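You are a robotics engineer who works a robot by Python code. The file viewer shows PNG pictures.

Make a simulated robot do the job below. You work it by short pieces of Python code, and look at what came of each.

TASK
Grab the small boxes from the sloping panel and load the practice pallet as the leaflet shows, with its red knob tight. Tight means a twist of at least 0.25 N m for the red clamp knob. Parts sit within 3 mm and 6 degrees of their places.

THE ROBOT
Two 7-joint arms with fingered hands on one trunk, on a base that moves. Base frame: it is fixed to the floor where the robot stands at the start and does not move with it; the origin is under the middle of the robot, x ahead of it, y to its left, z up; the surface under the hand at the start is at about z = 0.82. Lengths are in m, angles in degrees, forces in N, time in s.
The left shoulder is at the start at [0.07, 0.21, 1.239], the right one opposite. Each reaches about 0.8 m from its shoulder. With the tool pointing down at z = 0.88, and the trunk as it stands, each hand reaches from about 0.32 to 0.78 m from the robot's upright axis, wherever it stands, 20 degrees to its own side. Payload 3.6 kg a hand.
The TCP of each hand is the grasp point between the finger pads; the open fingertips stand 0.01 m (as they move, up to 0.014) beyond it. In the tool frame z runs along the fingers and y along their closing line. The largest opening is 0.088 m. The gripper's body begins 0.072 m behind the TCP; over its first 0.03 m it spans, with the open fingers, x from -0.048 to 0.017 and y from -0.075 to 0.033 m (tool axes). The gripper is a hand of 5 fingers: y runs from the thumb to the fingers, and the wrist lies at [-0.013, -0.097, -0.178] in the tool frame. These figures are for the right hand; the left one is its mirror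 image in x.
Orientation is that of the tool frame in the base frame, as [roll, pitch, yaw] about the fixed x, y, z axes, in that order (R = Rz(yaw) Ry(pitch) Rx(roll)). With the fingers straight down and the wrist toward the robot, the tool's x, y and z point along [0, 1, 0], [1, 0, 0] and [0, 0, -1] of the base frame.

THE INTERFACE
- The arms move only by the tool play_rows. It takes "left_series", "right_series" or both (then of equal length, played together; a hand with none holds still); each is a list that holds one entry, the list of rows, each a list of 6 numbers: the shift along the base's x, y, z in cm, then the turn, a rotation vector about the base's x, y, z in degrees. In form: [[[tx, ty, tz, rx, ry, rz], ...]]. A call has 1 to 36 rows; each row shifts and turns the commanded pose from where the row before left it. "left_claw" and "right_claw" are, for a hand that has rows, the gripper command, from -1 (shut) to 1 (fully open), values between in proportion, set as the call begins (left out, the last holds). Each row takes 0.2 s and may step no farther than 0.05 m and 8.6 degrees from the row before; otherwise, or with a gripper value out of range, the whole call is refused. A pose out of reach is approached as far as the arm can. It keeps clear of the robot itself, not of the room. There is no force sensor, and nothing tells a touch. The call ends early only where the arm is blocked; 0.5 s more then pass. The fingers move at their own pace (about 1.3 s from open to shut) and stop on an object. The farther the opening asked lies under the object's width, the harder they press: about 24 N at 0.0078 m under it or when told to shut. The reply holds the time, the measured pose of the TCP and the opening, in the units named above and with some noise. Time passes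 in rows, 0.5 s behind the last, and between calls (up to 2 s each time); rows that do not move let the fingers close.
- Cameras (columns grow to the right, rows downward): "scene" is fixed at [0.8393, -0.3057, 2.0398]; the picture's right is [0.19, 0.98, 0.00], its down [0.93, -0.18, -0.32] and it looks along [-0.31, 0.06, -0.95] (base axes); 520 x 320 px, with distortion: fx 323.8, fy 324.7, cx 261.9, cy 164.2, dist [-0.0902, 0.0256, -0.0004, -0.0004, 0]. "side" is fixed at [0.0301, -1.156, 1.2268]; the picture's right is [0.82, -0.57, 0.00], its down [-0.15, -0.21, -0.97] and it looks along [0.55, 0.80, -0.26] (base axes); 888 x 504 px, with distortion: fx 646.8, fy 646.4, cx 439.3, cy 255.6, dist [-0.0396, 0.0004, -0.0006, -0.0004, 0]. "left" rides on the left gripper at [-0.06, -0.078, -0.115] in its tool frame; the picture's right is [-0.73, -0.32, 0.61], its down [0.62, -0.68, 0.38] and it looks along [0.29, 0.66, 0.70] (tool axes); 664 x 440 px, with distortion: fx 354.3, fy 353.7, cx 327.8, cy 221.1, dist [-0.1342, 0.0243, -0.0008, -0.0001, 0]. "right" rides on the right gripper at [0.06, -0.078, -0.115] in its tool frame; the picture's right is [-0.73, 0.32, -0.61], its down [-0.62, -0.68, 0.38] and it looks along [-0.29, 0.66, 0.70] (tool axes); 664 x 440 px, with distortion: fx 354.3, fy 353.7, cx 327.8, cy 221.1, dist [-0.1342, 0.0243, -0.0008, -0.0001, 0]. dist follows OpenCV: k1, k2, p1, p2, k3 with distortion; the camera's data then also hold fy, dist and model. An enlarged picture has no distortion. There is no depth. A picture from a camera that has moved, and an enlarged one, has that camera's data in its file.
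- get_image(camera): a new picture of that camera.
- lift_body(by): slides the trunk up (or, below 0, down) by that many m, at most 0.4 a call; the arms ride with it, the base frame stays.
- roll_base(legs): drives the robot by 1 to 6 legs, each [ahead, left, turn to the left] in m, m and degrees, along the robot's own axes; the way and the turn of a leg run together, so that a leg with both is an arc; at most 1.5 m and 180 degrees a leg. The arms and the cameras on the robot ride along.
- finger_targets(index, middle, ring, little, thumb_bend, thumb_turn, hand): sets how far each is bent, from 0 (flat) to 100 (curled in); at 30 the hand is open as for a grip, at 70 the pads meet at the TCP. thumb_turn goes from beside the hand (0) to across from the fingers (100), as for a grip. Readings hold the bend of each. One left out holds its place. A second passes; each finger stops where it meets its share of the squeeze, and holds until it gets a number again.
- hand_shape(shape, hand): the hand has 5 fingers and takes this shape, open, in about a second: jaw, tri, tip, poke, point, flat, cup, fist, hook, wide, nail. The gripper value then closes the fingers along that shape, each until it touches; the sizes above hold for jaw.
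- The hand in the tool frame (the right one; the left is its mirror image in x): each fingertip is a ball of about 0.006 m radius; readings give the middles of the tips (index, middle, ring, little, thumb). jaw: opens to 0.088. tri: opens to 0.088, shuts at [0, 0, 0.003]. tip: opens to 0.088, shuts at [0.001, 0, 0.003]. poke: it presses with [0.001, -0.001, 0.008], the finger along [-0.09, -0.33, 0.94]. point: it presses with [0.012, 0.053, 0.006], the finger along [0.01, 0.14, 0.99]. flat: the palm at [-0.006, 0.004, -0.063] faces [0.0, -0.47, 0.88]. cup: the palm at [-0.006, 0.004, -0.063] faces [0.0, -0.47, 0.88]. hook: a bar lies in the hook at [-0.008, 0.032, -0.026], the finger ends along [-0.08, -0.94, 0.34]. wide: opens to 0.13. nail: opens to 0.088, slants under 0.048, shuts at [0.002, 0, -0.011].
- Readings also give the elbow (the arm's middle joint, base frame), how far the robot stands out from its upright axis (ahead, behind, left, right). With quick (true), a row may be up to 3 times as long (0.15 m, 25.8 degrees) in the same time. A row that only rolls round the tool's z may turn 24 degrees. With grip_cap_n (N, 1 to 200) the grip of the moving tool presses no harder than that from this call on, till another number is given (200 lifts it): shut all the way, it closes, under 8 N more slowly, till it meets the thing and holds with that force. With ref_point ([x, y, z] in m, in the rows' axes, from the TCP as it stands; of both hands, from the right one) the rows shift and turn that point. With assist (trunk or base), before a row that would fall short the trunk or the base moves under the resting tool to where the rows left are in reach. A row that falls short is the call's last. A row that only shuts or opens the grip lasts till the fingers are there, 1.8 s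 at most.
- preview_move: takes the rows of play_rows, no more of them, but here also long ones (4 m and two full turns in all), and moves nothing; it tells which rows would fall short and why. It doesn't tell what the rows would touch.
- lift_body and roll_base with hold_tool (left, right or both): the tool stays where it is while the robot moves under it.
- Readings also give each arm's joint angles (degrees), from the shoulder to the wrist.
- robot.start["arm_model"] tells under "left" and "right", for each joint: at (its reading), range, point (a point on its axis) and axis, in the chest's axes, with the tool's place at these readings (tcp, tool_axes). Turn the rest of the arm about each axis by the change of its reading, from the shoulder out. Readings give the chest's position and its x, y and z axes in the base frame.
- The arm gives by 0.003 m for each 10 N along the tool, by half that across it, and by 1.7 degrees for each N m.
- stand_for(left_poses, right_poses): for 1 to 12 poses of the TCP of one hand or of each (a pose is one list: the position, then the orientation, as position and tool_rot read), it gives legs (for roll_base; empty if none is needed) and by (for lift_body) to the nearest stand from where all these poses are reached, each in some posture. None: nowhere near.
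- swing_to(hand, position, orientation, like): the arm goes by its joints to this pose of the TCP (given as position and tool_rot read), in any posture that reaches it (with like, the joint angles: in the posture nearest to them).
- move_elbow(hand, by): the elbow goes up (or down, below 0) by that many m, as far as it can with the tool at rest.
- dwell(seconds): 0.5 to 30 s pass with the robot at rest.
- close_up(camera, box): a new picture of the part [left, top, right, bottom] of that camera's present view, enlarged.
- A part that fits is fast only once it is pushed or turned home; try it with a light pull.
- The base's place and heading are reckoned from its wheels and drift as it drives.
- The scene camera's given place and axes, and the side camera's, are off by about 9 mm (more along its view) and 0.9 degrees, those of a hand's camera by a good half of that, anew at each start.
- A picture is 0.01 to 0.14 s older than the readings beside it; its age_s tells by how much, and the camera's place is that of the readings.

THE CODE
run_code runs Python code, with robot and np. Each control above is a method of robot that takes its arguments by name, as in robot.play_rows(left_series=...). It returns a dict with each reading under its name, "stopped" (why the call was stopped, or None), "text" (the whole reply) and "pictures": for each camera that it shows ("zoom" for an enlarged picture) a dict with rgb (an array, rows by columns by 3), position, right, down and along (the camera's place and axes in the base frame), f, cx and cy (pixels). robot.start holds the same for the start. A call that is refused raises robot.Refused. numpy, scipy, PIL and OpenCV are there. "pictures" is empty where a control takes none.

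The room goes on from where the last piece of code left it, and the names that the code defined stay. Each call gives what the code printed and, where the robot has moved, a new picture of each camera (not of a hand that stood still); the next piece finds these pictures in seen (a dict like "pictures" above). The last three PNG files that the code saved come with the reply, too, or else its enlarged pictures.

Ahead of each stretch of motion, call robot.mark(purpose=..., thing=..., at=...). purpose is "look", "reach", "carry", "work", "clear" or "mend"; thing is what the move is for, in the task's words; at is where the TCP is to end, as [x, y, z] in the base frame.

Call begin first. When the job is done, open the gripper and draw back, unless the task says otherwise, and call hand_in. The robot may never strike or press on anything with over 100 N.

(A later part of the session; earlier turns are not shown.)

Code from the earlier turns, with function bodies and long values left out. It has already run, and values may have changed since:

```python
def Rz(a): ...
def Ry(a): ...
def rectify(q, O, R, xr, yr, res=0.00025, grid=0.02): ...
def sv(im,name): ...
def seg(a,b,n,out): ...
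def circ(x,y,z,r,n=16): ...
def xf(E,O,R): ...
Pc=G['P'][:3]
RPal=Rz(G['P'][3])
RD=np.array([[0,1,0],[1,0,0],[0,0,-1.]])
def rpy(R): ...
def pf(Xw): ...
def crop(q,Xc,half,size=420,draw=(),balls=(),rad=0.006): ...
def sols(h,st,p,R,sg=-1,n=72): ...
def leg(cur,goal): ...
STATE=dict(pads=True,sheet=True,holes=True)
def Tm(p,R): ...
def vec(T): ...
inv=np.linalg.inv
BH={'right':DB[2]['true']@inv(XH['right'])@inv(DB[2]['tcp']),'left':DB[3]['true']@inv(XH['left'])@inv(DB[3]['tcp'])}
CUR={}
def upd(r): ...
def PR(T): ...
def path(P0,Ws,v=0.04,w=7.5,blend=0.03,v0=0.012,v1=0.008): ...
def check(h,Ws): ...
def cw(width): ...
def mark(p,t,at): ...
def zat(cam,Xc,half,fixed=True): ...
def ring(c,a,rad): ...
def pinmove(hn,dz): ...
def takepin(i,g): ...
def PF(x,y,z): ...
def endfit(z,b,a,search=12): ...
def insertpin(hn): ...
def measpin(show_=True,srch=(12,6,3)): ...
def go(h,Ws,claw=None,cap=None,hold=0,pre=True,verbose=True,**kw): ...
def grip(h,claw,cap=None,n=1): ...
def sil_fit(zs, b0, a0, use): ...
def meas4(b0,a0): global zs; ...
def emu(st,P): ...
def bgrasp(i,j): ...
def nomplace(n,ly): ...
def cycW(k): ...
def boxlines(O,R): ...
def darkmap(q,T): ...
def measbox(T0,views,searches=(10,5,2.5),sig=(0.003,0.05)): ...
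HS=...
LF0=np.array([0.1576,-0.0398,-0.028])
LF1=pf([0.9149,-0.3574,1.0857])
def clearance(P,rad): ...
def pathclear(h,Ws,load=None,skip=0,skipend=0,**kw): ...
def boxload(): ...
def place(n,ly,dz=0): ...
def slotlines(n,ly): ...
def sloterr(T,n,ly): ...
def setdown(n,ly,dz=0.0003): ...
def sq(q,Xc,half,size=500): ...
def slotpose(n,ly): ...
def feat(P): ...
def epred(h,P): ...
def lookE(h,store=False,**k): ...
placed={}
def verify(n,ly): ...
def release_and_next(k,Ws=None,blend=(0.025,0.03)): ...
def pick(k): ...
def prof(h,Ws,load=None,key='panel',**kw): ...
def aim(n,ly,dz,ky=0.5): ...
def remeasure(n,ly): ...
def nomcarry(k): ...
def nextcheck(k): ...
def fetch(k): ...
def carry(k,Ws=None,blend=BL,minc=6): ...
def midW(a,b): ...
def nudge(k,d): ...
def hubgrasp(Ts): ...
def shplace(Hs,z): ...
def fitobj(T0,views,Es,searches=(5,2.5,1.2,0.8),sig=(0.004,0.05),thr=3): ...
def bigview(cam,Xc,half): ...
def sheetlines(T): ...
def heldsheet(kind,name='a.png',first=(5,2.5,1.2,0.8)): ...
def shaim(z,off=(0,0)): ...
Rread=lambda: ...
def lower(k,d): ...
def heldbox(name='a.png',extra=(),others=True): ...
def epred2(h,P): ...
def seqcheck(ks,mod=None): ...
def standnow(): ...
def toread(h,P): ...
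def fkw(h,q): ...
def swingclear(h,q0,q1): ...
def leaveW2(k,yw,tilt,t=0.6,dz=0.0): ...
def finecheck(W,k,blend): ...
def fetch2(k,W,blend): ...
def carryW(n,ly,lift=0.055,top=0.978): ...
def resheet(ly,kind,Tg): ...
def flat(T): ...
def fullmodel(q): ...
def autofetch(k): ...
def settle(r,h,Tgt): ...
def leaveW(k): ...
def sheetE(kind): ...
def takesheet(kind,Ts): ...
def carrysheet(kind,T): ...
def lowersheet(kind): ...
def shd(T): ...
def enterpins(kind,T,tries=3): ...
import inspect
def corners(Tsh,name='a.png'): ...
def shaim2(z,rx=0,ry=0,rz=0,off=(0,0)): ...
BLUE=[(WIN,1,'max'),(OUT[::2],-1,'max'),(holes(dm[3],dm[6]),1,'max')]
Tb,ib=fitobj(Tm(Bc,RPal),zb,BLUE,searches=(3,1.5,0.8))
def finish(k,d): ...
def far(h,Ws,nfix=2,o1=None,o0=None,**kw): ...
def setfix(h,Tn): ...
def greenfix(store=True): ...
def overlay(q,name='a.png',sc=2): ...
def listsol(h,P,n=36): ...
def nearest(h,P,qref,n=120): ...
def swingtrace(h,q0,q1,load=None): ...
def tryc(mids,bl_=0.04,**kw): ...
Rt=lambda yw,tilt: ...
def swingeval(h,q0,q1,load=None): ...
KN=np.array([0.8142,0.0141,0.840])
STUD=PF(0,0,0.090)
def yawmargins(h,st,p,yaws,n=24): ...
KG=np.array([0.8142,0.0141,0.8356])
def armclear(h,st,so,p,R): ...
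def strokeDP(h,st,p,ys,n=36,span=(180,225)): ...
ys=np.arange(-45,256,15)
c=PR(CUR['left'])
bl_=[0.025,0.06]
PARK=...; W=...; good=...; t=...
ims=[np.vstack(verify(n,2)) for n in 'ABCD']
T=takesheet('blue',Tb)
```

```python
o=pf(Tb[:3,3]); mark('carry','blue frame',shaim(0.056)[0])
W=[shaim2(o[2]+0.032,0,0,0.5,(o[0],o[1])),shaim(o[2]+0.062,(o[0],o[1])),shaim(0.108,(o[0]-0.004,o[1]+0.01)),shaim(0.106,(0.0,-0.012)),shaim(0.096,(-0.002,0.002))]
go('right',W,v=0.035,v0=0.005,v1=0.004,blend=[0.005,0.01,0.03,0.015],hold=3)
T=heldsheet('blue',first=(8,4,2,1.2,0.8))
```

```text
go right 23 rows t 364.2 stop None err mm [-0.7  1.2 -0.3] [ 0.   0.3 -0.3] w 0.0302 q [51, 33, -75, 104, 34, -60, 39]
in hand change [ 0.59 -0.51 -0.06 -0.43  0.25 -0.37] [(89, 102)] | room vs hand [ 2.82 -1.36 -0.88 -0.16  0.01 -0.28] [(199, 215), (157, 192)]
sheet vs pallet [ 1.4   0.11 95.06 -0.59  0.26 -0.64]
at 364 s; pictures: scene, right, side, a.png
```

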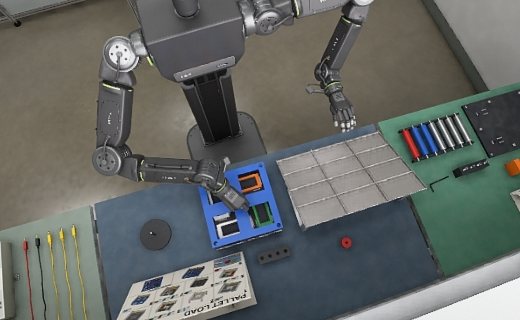

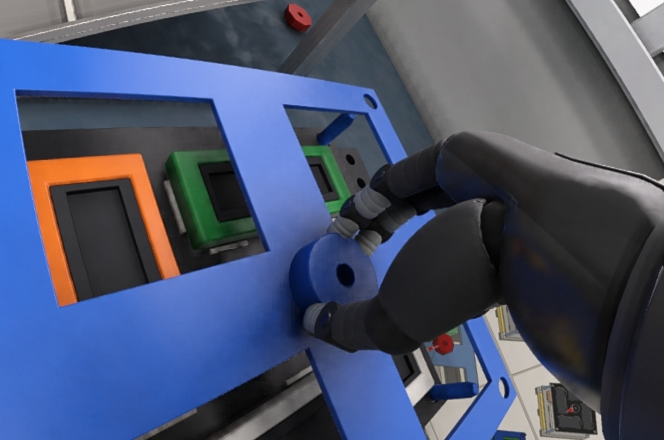

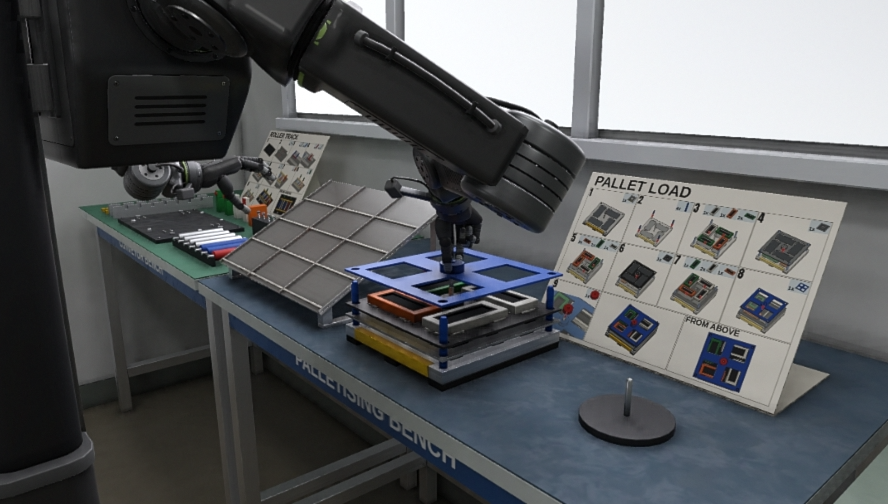

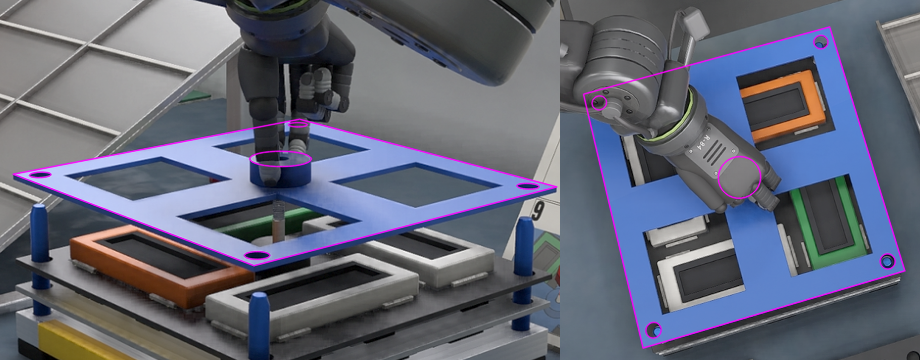

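```python
go('right',[shaim(0.0915),shaim(0.0810)],v=0.003,v0=0.0015,v1=0.0015,w=0.5,blend=0.001,hold=1)
T=heldsheet('blue'); corners(T,'b.png')
```

```text
go right 8 rows t 366.3 stop None err mm [-4.5  1.4  1.4] [-0.2  0.3 -0.1] w 0.0303 q [50, 33, -76, 103, 33, -57, 39]
in hand change [-0.04  0.09 -0.02 -0.13 -0.32 -0.37] [(87, 100)] | room vs hand [-0.51 -0.83  0.28 -0.19  0.33 -0.19] [(191, 209), (154, 197)]
sheet vs pallet [-0.55 -0.74 81.26 -0.32  0.01 -0.55]
FR [-1.6 -1.8 81.9]
NR [-1.6  0.3 81.9]
NL [ 0.5  0.3 80.7]
FL [ 0.5 -1.8 80.6]
at 366 s; pictures: scene, right, side, a.png, b.png
```

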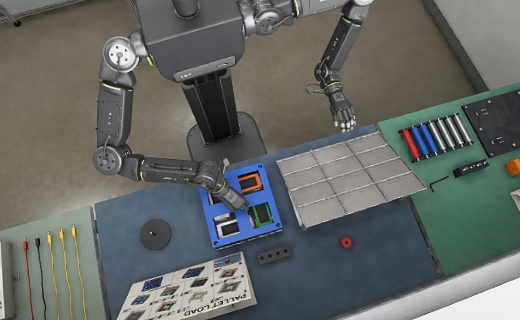

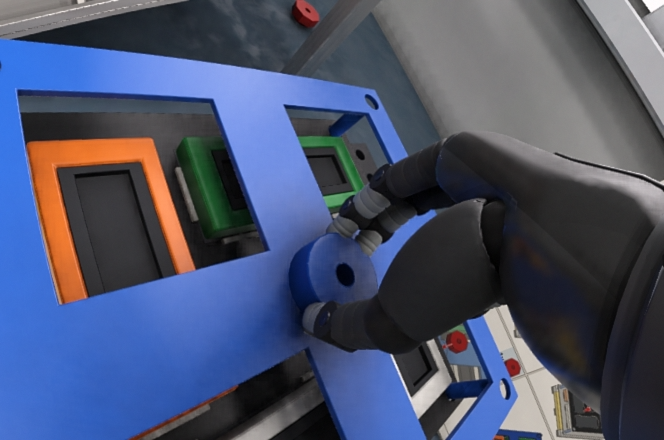

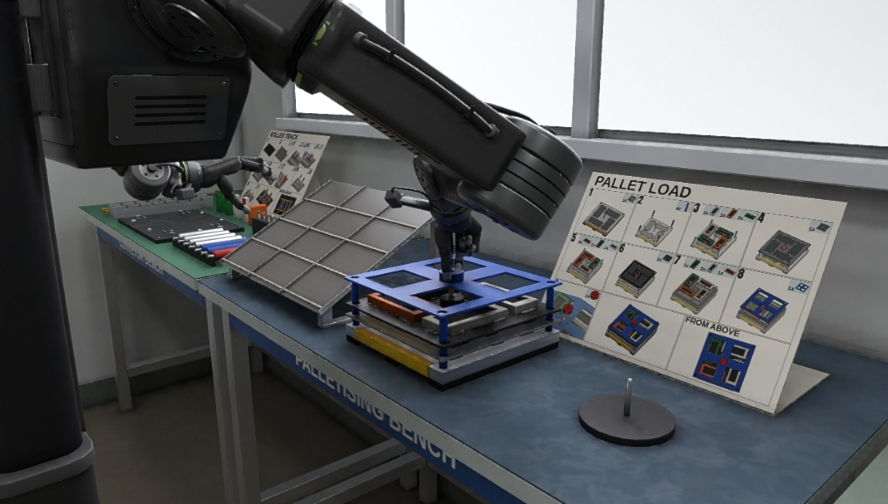

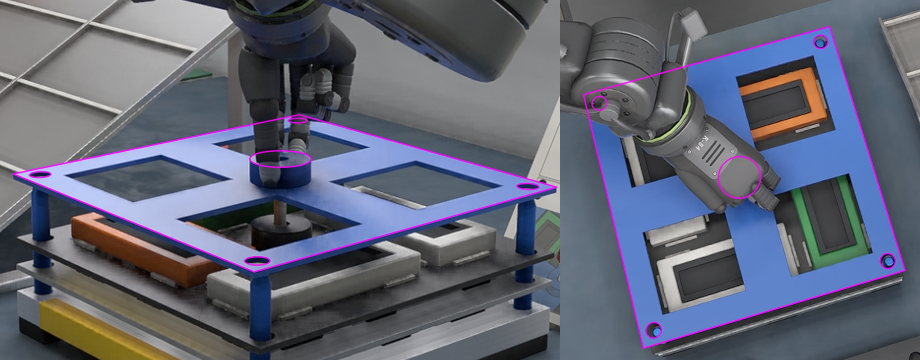

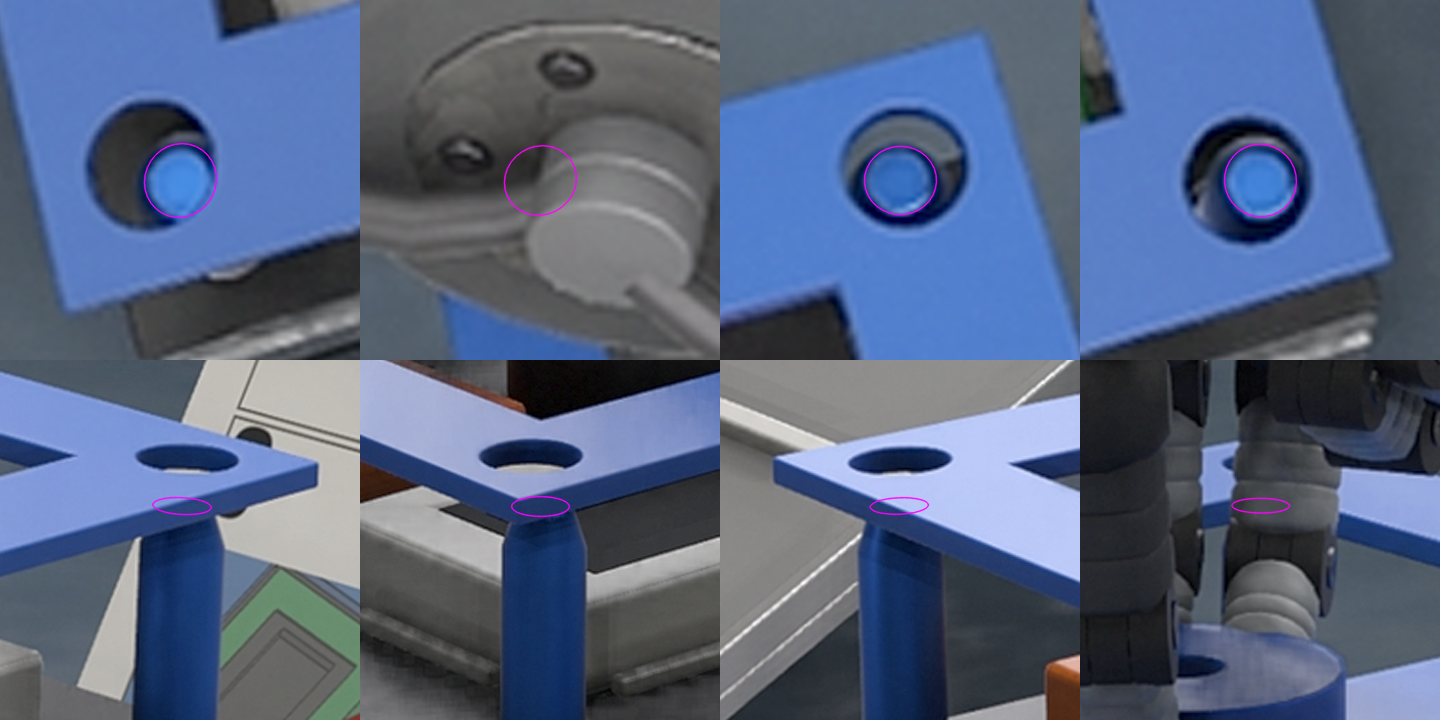

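```python
go('right',[shaim(0.0802),shaim(0.0757)],v=0.0018,v0=0.001,v1=0.0015,w=0.4,blend=0.0004)
T=heldsheet('blue'); d=shd(T)
if d[2]<76.8 and abs(d[5])<0.9 and np.abs(d[3:5]).max()<0.8:
    go('right',[shaim(0.071),shaim(0.0556)],v=0.005,v0=0.002,v1=0.002,w=0.5,blend=0.001); T=heldsheet('blue')
```

```text
go right 5 rows t 367.7 stop None err mm [-2.9  2.6  3.2] [ 0.3 -0.  -0.1] w 0.0306 q [49, 33, -76, 102, 33, -56, 38]
in hand change [-0.1  -0.14  0.17  1.26  0.28  0.7 ] [(85, 98)] | room vs hand [ 0.2   0.23  1.14  0.15 -0.08  0.02] [(192, 211), (156, 200)]
sheet vs pallet [ 0.1   0.07 77.02  1.41  0.2   0.72]
at 368 s; pictures: scene, right, side, a.png
```

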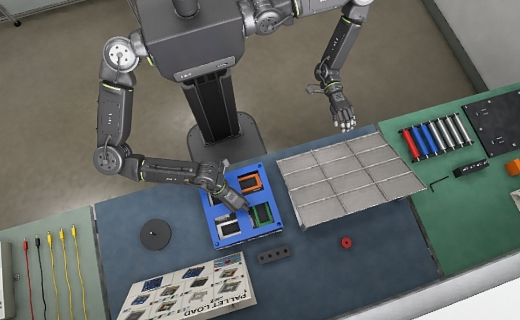

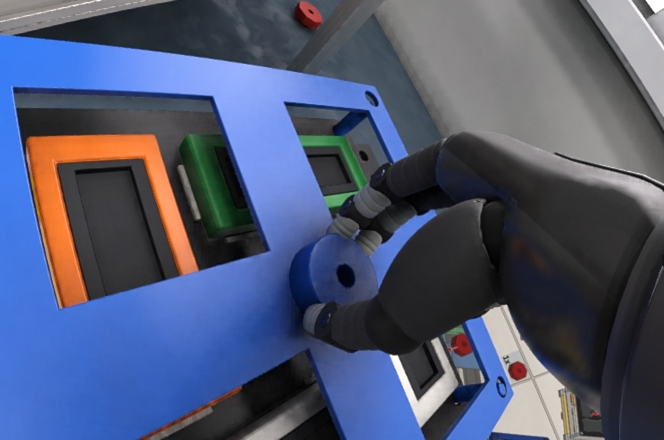

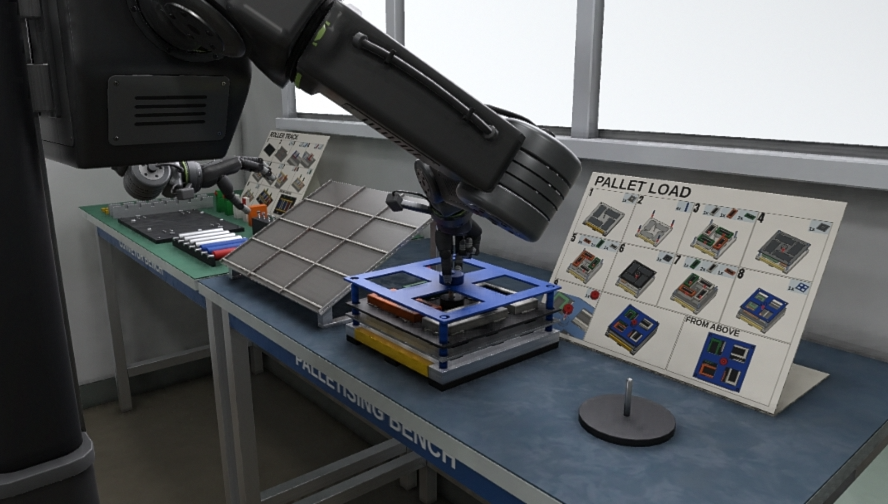

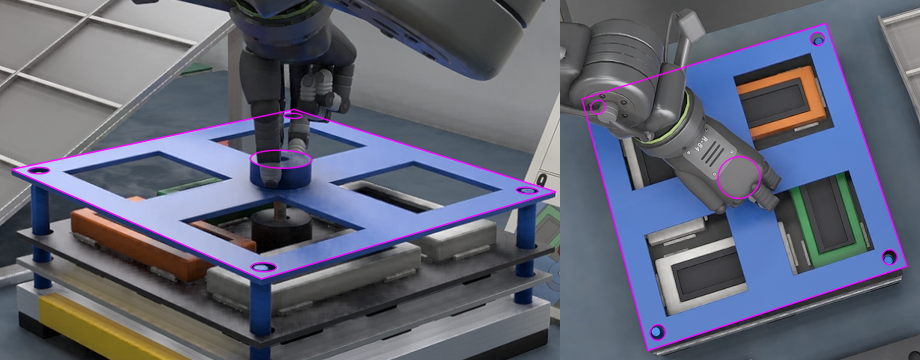

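```python
go('right',[shaim2(0.0765,1.1,0.1,0.1),shaim2(0.0735,0.2,0,0.1)],v=0.0018,v0=0.001,v1=0.0015,w=0.45,blend=0.0004)
T=heldsheet('blue'); d=shd(T)
if d[2]<75.0 and abs(d[5])<0.9 and (d[2]+1.94*np.abs(d[3:5]).sum())<77.3:
    go('right',[shaim(0.070),shaim(0.0558)],v=0.005,v0=0.002,v1=0.002,w=0.5,blend=0.001); T=heldsheet('blue')
else: corners(T,'b.png')
```

```text
go right 5 rows t 369.0 stop None err mm [-3.6  1.9 -0.2] [0.1 0.2 0.3] w 0.0305 q [49, 32, -76, 102, 32, -57, 39]
in hand change [-0.18  0.28 -0.03  0.2   0.16 -0.87] [(92, 101)] | room vs hand [-0.43 -0.69 -0.63  0.12  0.11  0.33] [(192, 206), (155, 195)]
sheet vs pallet [-0.62 -0.4  72.84  0.52  0.27 -0.44]
go right 6 rows t 370.6 stop None err mm [-3.7  1.2  2.3] [-0.1  0.   0.2] w 0.0305 q [49, 32, -78, 100, 31, -55, 38]
in hand change [-0.01  0.07  0.03  0.06  0.03 -0.16] [(78, 98)] | room vs hand [-0.03 -0.57  0.97 -0.16  0.16  0.07] [(175, 199), (129, 189)]
sheet vs pallet [-0.04 -0.51 56.8  -0.1   0.2  -0.1 ]
at 371 s; pictures: scene, right, side, a.png
```

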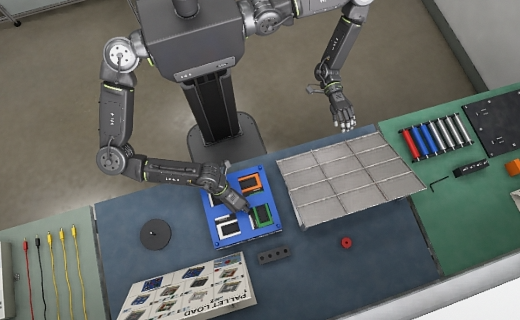

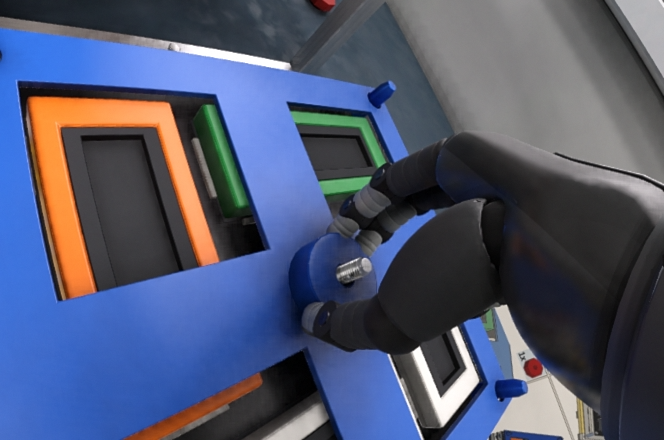

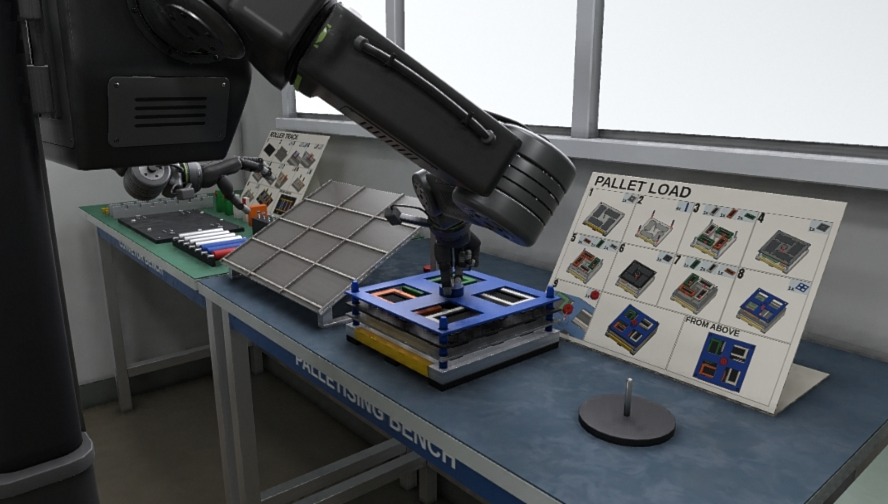

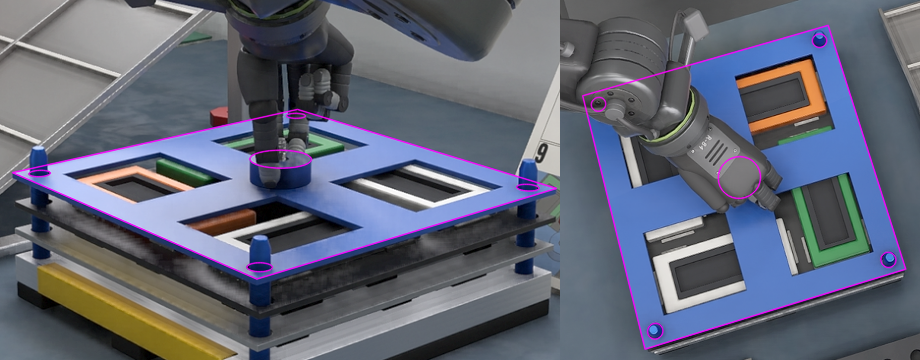

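```python
Tfr=T.copy()
zk=[zat('scene',KN,0.03),zat('side',KN,0.03),zat('right',KN,0.04)]
im=rectify(zk[0],KN,np.eye(3),(-0.03,0.03),(-0.03,0.03),res=0.0001,grid=0.01)
sv(np.hstack([im,crop(zk[1],KN,0.03,600),crop(zk[2],KN,0.03,600)]),'a.png')
```

```text
at 371 s; pictures: a.png
```

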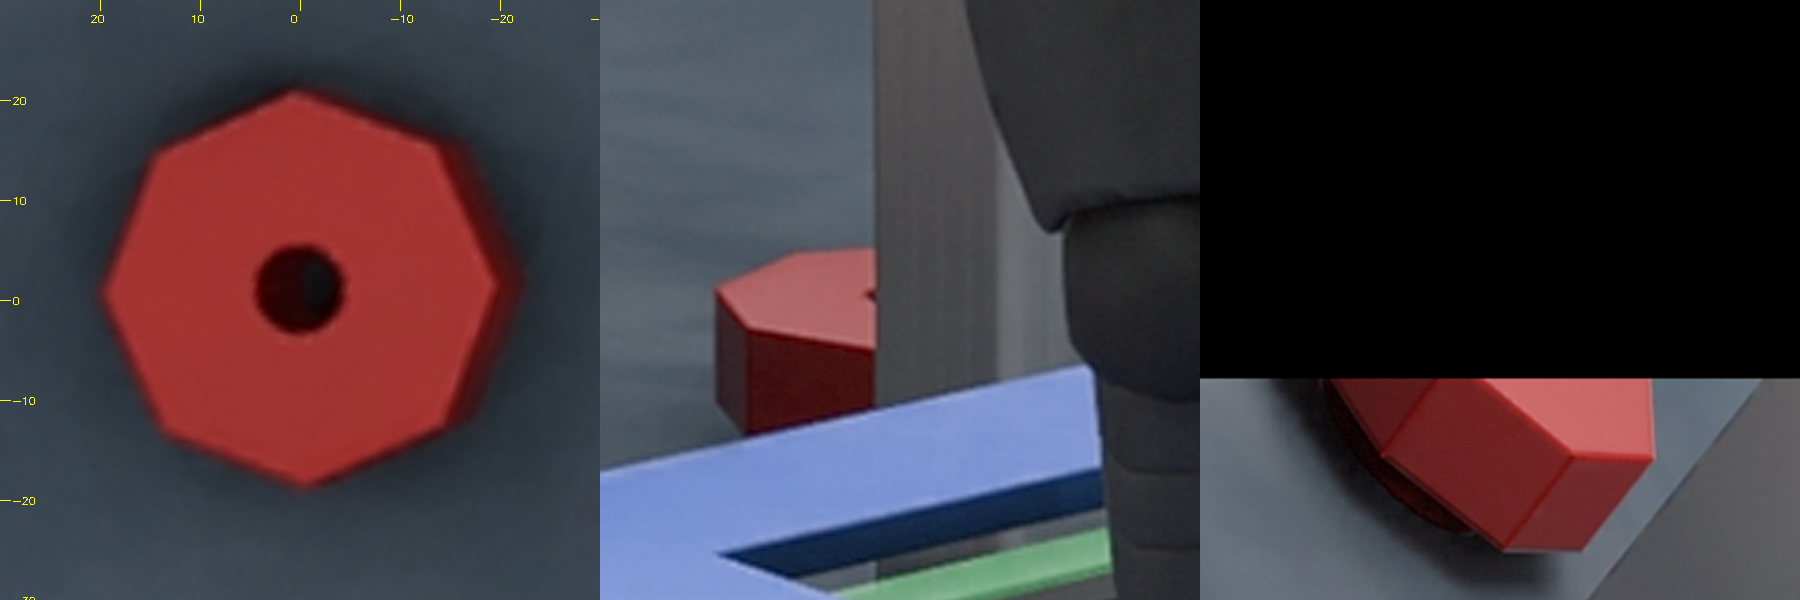

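```python
KR=0.0198
def knobE(R_=KR,rb=0.00445):
    e=seg((R_*np.cos(np.pi/8),-0.0055,0),(R_*np.cos(np.pi/8),0.0055,0),6,(1,0,0))
    return [(np.vstack([xf(e,0,Rz(45*k)) for k in range(8)]),-1,'r'),(circ(0,0,0,rb,16),1,'r')]
def knoblines(T,hh=0.013):
    a=np.radians(22.5+45*np.arange(8)); P=np.c_[KR*np.cos(a),KR*np.sin(a),np.zeros(8)]
    return [P@T[:3,:3].T+T[:3,3],(P-[0,0,hh])@T[:3,:3].T+T[:3,3],ring(T[:3,3],T[:3,2],0.00445)]
TK,ik=fitobj(Tm(KN+[0.0012,0,0],Rz(23.8)),zk[:2],knobE(),searches=(2,1,0.6),sig=(0.004,0.002),thr=4); print(TK[:3,3],rpy(TK[:3,:3]),ik)
sv(np.hstack([crop(z,KN,0.03,500,draw=knoblines(TK)) for z in zk]),'a.png')
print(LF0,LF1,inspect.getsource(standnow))
cur=standnow()
for st in [(0.25,-0.16,48,1.34),(0.25,-0.16,48,1.32),(0.26,-0.17,48,1.33),(0.24,-0.18,52,1.33),(0.27,-0.15,45,1.33)]:
    R=Rz(113.8)@RD; so=[(round(s_[0]),int(1000*armclear('right',st,s_,KG,R)),np.round(s_[1]).astype(int).tolist()) for s_ in sols('right',st,KG,R,-1,24)[:4]]
    print(st,strokeDP('right',st,STUD,ys),so)
```

```text
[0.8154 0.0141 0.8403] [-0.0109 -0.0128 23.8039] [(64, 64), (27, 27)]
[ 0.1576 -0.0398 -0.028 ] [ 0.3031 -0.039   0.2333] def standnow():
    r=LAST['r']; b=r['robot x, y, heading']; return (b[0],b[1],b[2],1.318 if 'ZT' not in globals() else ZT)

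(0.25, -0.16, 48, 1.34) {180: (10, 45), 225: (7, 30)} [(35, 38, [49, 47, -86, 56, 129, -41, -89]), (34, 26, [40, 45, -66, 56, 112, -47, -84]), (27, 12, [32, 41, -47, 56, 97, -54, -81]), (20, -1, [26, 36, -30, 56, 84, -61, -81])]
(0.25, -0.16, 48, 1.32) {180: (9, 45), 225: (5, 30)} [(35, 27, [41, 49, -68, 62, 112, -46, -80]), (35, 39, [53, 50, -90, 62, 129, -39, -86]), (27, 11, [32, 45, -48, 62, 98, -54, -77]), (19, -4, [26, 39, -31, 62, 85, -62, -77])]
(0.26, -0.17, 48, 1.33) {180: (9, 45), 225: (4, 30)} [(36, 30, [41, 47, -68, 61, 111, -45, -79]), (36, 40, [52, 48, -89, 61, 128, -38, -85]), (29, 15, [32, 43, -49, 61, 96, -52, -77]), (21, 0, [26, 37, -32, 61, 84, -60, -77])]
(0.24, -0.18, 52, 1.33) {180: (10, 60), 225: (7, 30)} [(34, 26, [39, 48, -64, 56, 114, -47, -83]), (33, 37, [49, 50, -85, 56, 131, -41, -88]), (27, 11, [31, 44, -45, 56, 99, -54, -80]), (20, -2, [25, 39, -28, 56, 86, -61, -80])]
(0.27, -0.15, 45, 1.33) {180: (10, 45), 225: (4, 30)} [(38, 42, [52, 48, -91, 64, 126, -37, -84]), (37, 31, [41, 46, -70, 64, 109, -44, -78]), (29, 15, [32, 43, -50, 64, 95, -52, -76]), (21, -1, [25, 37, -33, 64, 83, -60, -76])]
at 371 s; pictures: a.png
```

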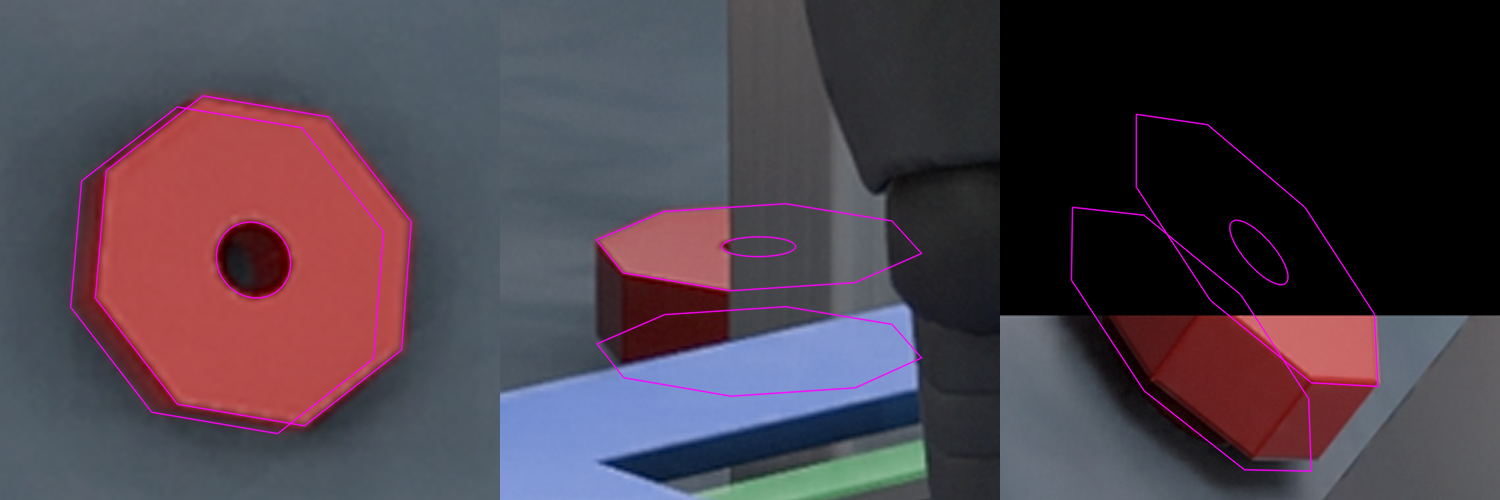

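```python
ST3=(0.27,-0.155,46.0,1.318); cur=standnow()
for pz,yw in [(0.985,75),(0.985,95),(1.02,95),(1.02,110)]:
    p=np.array([0.63,-0.335,pz]); R=Rz(yw)@RD; o=[]
    for t in np.linspace(0,1,5):
        st=tuple(np.array(cur)*(1-t)+np.array(ST3)*t); so=sols('right',st,p,R,-1,24)
        o.append((round(so[0][0]),np.round(so[0][1]).astype(int).tolist()) if so else None)
    print(pz,yw,o)
print(leg(np.array(cur[:3]),ST3[:3]))
KG=TK[:3,3]-[0,0,0.0032]; RK=Rz(113.8)@RD
for p in [(0.70,-0.25,1.05),(0.76,-0.16,1.06),(0.82,-0.03,1.05),(0.83,0.0,0.98),(0.82,0.014,0.9),KG]:
    so=sols('right',ST3,np.array(p),RK,-1,24)
    print(p,[(round(s_[0]),int(1000*armclear('right',ST3,s_,np.array(p),RK)),np.round(s_[1]).astype(int).tolist()) for s_ in so[:2]])
```

```text
0.985 75 [(42, [80, 31, -105, 90, 87, -34, -10]), (31, [82, 58, -110, 113, 73, -30, 2]), (15, [-19, 64, -1, 129, 67, -53, -17]), (7, [117, 137, -139, 137, 76, -54, -37]), (9, [122, 53, 117, 135, -88, -70, 151])]
0.985 95 [(38, [79, 28, -102, 81, 111, -43, -49]), (39, [80, 55, -106, 105, 103, -36, -41]), (22, [71, 83, -102, 122, 98, -34, -44]), (13, [14, 111, -69, 131, 149, -13, -99]), (13, [123, 49, 119, 131, -100, -63, 147])]
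1.02 95 [(38, [85, 29, -105, 84, 115, -43, -47]), (35, [89, 56, -112, 108, 107, -37, -40]), (19, [-41, 108, 7, 125, 116, -23, -52]), (9, [121, 132, -133, 135, 92, -68, -54]), (9, [134, 45, 109, 135, -107, -62, 151])]
1.02 110 [(27, [84, 25, -103, 75, 124, -54, -67]), (35, [88, 53, -109, 102, 118, -46, -62]), (24, [21, 79, -39, 120, 103, -57, -58]), (13, [11, 115, -60, 131, 148, -27, -104]), (11, [132, 43, 113, 133, -115, -59, 148])]
[0.25227149605375543, 0.1322476280468813, 38.2]
(0.7, -0.25, 1.05) [(14, 57, [29, 122, -74, 130, 150, -35, -105]), (14, 57, [55, 120, -89, 130, 131, -44, -88])]
(0.76, -0.16, 1.06) [(24, 30, [17, 107, -46, 120, 135, -40, -78]), (24, 30, [65, 101, -84, 120, 120, -50, -66])]
(0.82, -0.03, 1.05) [(33, 65, [94, 74, -112, 99, 121, -48, -59]), (22, 65, [54, 73, -63, 99, 108, -59, -53])]
(0.83, 0.0, 0.98) [(35, 68, [70, 65, -92, 88, 117, -46, -63]), (25, 68, [47, 63, -61, 88, 103, -56, -58])]
(0.82, 0.014, 0.9) [(37, 31, [52, 57, -80, 78, 111, -44, -67]), (35, 31, [69, 56, -105, 78, 129, -35, -75])]
[0.8154 0.0141 0.8371] [(37, 44, [55, 50, -93, 67, 127, -36, -82]), (37, 34, [42, 49, -71, 67, 110, -44, -75])]
at 371 s; pictures: none, as the robot has not moved
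```

```python
def yawpath(p,y0,y1,step=20):
    n=max(1,int(np.ceil(abs(y1-y0)/step))); return [(np.array(p),Rz(y0+(y1-y0)*i/n)@RD) for i in range(1,n+1)]
pS=PF(0,0,0.095)
for hi,lo in [(150,-30),(160,-20),(170,-10),(140,-40),(160,-65)]:
    Pl=[(pS,CUR['right'][:3,:3])]+yawpath(pS,42,hi,22)+yawpath(pS,hi,lo,22)+yawpath(pS,lo,hi,22)
    print(hi,lo,len(Pl),check('right',Pl)[:170])
for st in [(0.30,-0.20,30,1.318),(0.30,-0.17,30,1.318),(0.30,-0.14,25,1.318),(0.28,-0.17,35,1.318),(0.28,-0.20,40,1.318),(0.30,-0.17,35,1.318),(0.30,-0.17,40,1.318)]:
    rel=Rz(-st[2])@(KG-[st[0],st[1],0]); o=[]
    for p in (KG,KG+[0,0,0.1],KG+[0,0,0.23]):
        o.append([(round(s_[0]),int(1000*armclear('right',st,s_,p,RK))) for s_ in sols('right',st,p,RK,-1,24)[:3]])
    print(st,rel[:2].round(3),o)
tab=[]
for rx in (0.36,0.42,0.48,0.54):
    for ry in (-0.30,-0.22,-0.14,-0.06,0.02):
        print(rx,ry,[strokeDP('right',(0,0,0,cz),np.array([rx,ry,0.94]),np.arange(-75,211,15),n=30) for cz in(1.318,1.39)])
sv(np.zeros((8,8,3),np.uint8),'a.png')
```

```text
150 -30 24 every row is in reach
160 -20 25 right hand would fall short: row 12, 13, 14, 15, 16, 17, 18, 19, 20, 21 (row 12: joint 3, 5 at its end (1 is at the shoulder); short by 0.001 m and 11.0 degrees; another 
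170 -10 25 right hand would fall short: row 13, 14, 15, 16, 17, 18, 19, 20 (row 13: joint 3, 5 at its end (1 is at the shoulder); short by 0.001 m and 20.0 degrees; no clear posture
140 -40 24 every row is in reach
160 -65 29 right hand would fall short: row 12, 13, 14, 15, 16, 17, 18, 19, 20, 21, 22, 23, 24, 25 (row 12: joint 3, 5 at its end (1 is at the shoulder); short by 0.001 m and 13.0 d
(0.3, -0.2, 30, 1.318) [ 0.553 -0.072] [[(38, 33), (32, 23), (26, 12)], [(36, 41), (35, 41), (26, 41)], [(33, 73), (24, 73), (23, 73)]]
(0.3, -0.17, 30, 1.318) [ 0.538 -0.098] [[(40, 38), (33, 26), (26, 13)], [(36, 41), (34, 41), (27, 41)], [(34, 73), (24, 73), (21, 73)]]
(0.3, -0.14, 25, 1.318) [ 0.532 -0.078] [[(37, 32), (31, 20), (24, 7)], [(35, 41), (34, 41), (25, 41)], [(32, 73), (23, 73), (21, 73)]]
(0.28, -0.17, 35, 1.318) [ 0.544 -0.156] [[(39, 37), (33, 25), (26, 11)], [(35, 41), (34, 41), (26, 41)], [(33, 73), (23, 73), (19, 73)]]
(0.28, -0.2, 40, 1.318) [ 0.548 -0.18 ] [[(39, 41), (35, 29), (28, 16)], [(37, 41), (35, 41), (28, 41)], [(34, 73), (24, 73), (18, 73)]]
(0.3, -0.17, 35, 1.318) [ 0.528 -0.145] [[(42, 43), (36, 33), (29, 19)], [(38, 41), (33, 41), (28, 41)], [(36, 73), (25, 73), (18, 73)]]
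(0.3, -0.17, 40, 1.318) [ 0.513 -0.19 ] [[(42, 47), (39, 40), (30, 24)], [(40, 41), (31, 41), (30, 41)], [(35, 73), (26, 73), (15, 73)]]
0.36 -0.3 [{180: (-1, None), 225: (-1, None)}, {180: (13, -30), 225: (5, -30)}]
0.36 -0.22 [{180: (8, 15), 225: (-1, None)}, {180: (15, -15), 225: (6, -30)}]
0.36 -0.14 [{180: (9, 15), 225: (-1, None)}, {180: (13, 0), 225: (7, -15)}]
0.36 -0.06 [{180: (9, 15), 225: (-1, None)}, {180: (12, 15), 225: (-1, None)}]
0.36 0.02 [{180: (6, -15), 225: (6, -15)}, {180: (7, 15), 225: (-1, None)}]
0.42 -0.3 [{180: (3, -30), 225: (-1, None)}, {180: (11, -30), 225: (5, -30)}]
0.42 -0.22 [{180: (6, -15), 225: (-1, None)}, {180: (12, -15), 225: (5, -30)}]
0.42 -0.14 [{180: (6, 0), 225: (5, -15)}, {180: (9, 0), 225: (-1, None)}]
0.42 -0.06 [{180: (5, 15), 225: (4, -30)}, {180: (7, 0), 225: (5, -30)}]
0.42 0.02 [{180: (8, -30), 225: (5, -45)}, {180: (9, -15), 225: (5, -60)}]
0.48 -0.3 [{180: (4, -45), 225: (-1, None)}, {180: (10, -60), 225: (-1, None)}]
0.48 -0.22 [{180: (7, -30), 225: (-1, None)}, {180: (8, -45), 225: (5, -75)}]
0.48 -0.14 [{180: (8, -30), 225: (3, -60)}, {180: (8, -30), 225: (4, -75)}]
0.48 -0.06 [{180: (8, -30), 225: (-1, None)}, {180: (9, -30), 225: (4, -75)}]
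0.48 0.02 [{180: (9, -30), 225: (-1, None)}, {180: (6, -45), 225: (-1, None)}]
0.54 -0.3 [{180: (7, -75), 225: (-1, None)}, {180: (-1, None), 225: (-1, None)}]
0.54 -0.22 [{180: (7, -60), 225: (-1, None)}, {180: (10, -75), 225: (-1, None)}]
0.54 -0.14 [{180: (6, -60), 225: (-1, None)}, {180: (9, -60), 225: (-1, None)}]
0.54 -0.06 [{180: (7, -60), 225: (-1, None)}, {180: (7, -60), 225: (-1, None)}]
0.54 0.02 [{180: (5, -60), 225: (-1, None)}, {180: (-1, None), 225: (-1, None)}]
at 371 s; pictures: scene, side, a.png
```

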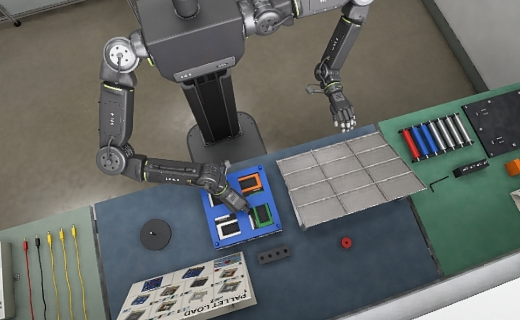

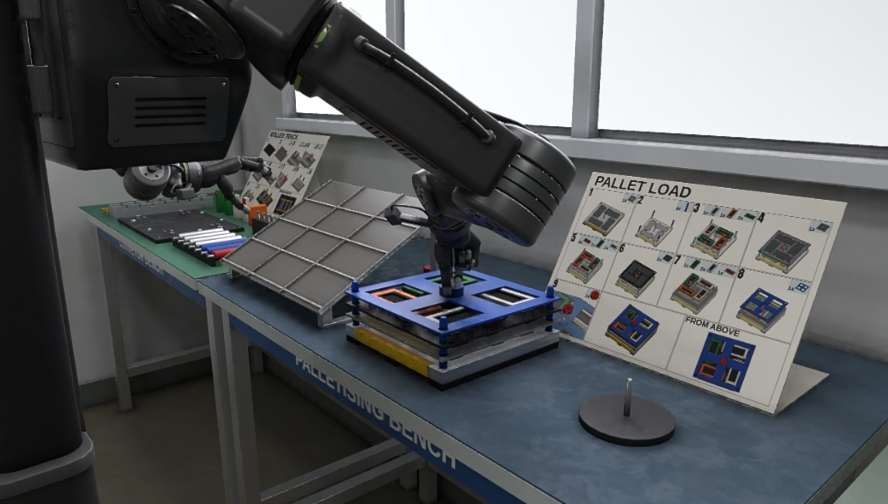

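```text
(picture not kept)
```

```python
ST2=standnow(); ST3=(0.30,-0.17,35.0)
rel=Rz(-ST3[2])@(KG-[ST3[0],ST3[1],0]); pR=Rz(ST2[2])@rel+[ST2[0],ST2[1],0]; pR[2]=1.075
RIDE=(pR+[0.003,-0.006,0],Rz(113.8-(ST3[2]-ST2[2]))@RD)
c=PR(CUR['right']); W=[(np.r_[c[0][:2],0.975],c[1]),RIDE]
t=check('right',path(c,W,blend=0.02,v=0.04)); print(t[:200]); assert 'every' in t
for t_ in np.linspace(0,1,6):
    st=np.array(ST2[:3])*(1-t_)+np.array(ST3)*t_; M=Tm([st[0],st[1],0],Rz(st[2]))@inv(Tm([ST2[0],ST2[1],0],Rz(ST2[2])))
    o=[]
    for h,P in(('right',Tm(*RIDE)),('left',CUR['left'])):
        Tt=M@P; Hs=HS*([1,1,1,1] if h=='left' else [-1,1,1,1]); o.append(int(1000*min(clearance(Hs[:,:3]@Tt[:3,:3].T+Tt[:3,3],Hs[:,3]).values())))
    print(o,end=' '); assert min(o)>35
mark('clear','blue frame',RIDE[0]); grip('right',cw(0.054))
go('right',W,blend=0.02,v=0.04,v0=0.008)
z1=[bigview('side',Pc,0.135),bigview('scene',Pc,0.135)]
Tfr,i1=fitobj(Tfr,z1,BLUE,searches=(2,1.2,0.8)); print('frame',np.round(shd(Tfr),2),i1)
STATE['extra']=[(xf(E,*PR(Tfr)),sg,mode) for E,sg,mode in BLUE]; placed3=dict(placed); placed.clear()
q=lookE('right',searches=(16,8,3))
sv(crop(z1[0],Tfr[:3,3],0.19,1100)[250:850],'a.png')
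```

```text
every row is in reach
[147, 130] [146, 129] [90, 129] [46, 130] [61, 138] [82, 164] grip right t 371.9 w 0.0521 tips [[8.2, 32.1, 3.1], [-7.7, 33.3, 3.0], [-21.7, -6.2, -49.5], [-30.8, -7.2, -53.6], [-0.2, -34.4, 2.2]]
go right 12 rows t 374.9 stop None err mm [-1.3  3.   1.1] [ 0.6 -0.1  0. ] w 0.0529 q [67, 48, -69, 92, 99, -65, -42]
frame [-0.25 -0.68 56.42  0.01 -0.    0.28] [(178, 203), (156, 213)]
look right (148, 192) shift [ 1.31  2.19 -1.76  0.5  -0.1   0.02] sd [0.22 0.16 0.08]
at 375 s; pictures: scene, right, side, a.png
```

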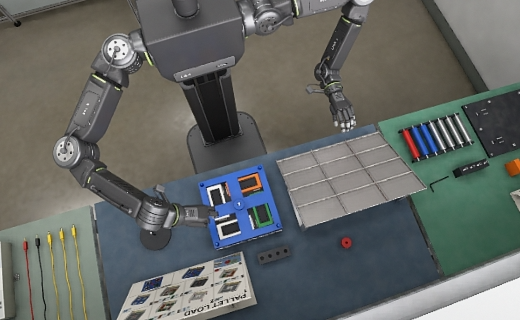

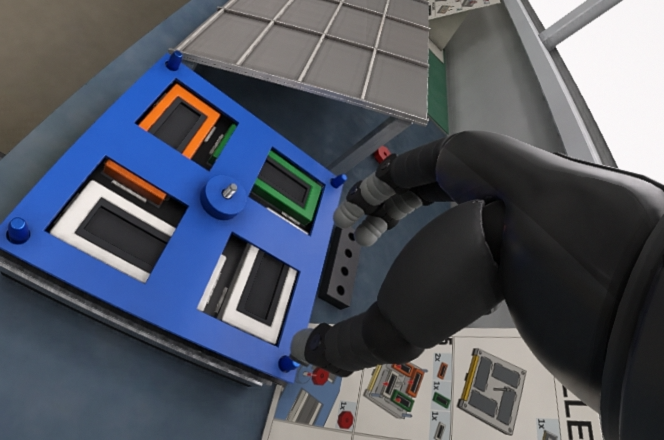

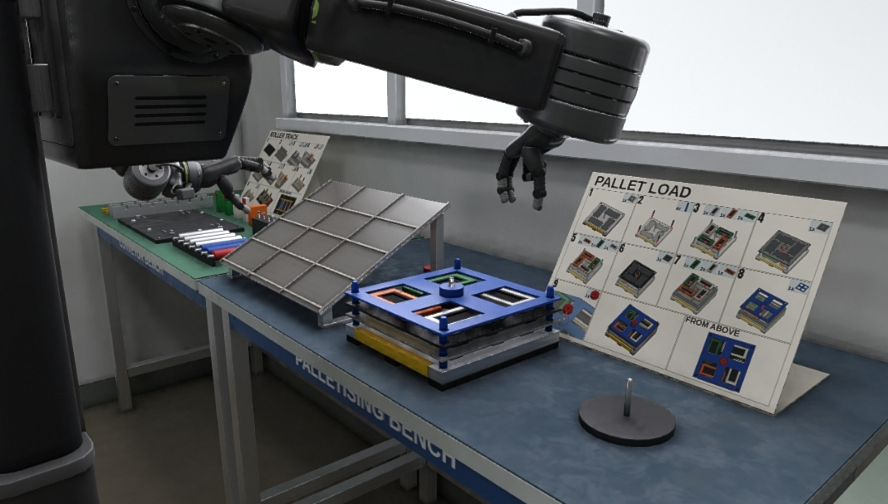

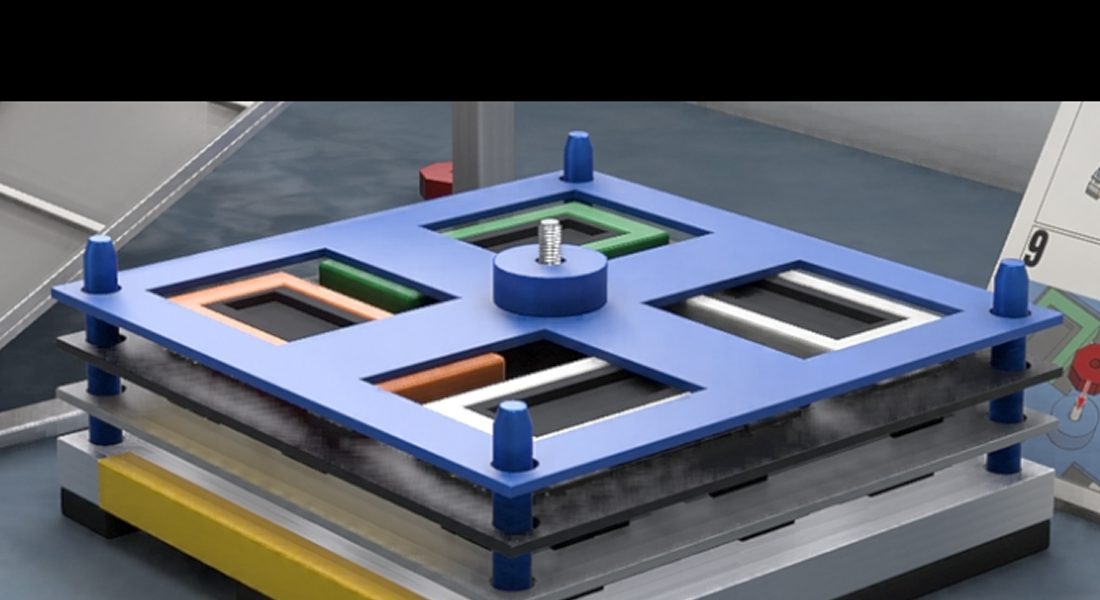

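```python
X=PF(0,0,0.085); zs=[zat('side',X,0.02),zat('scene',X,0.02),zat('right',X,0.03)]
dr=[ring(X,np.array([0,0,1.]),0.004),ring(PF(0,0,0.0708),np.array([0,0,1.]),0.004)]
sv(np.hstack([crop(z,X-[0,0,0.005],0.014,560,draw=dr) for z in zs]),'a.png')
mark('reach','red knob',KG)
lg=leg(np.array(ST2[:3]),ST3); print(lg)
r=robot.roll_base(legs=[lg]); print(r['time'],r['stopped'],r['robot x, y, heading'],r['right_position'],r['right_tool_rot'],r['stands out'])
BH2={h:BH[h].copy() for h in BH}; upd(r); STAND=3; print(CUR['right'][:3,3],rpy(CUR['right'][:3,:3]))
```

```text
[0.2589261662489694, 0.12924609766684694, 27.2]
377.1 None [0.2999, -0.1657, 34.8] [0.8175, 0.0085, 1.0747] [179.3, 0.2, -156.6] [0.582, 0.267, 0.581, 0.495]
[0.8207 0.0023 1.0731] [ 179.3719    0.1354 -156.7848]
at 377 s; pictures: scene, right, left, side, a.png
```

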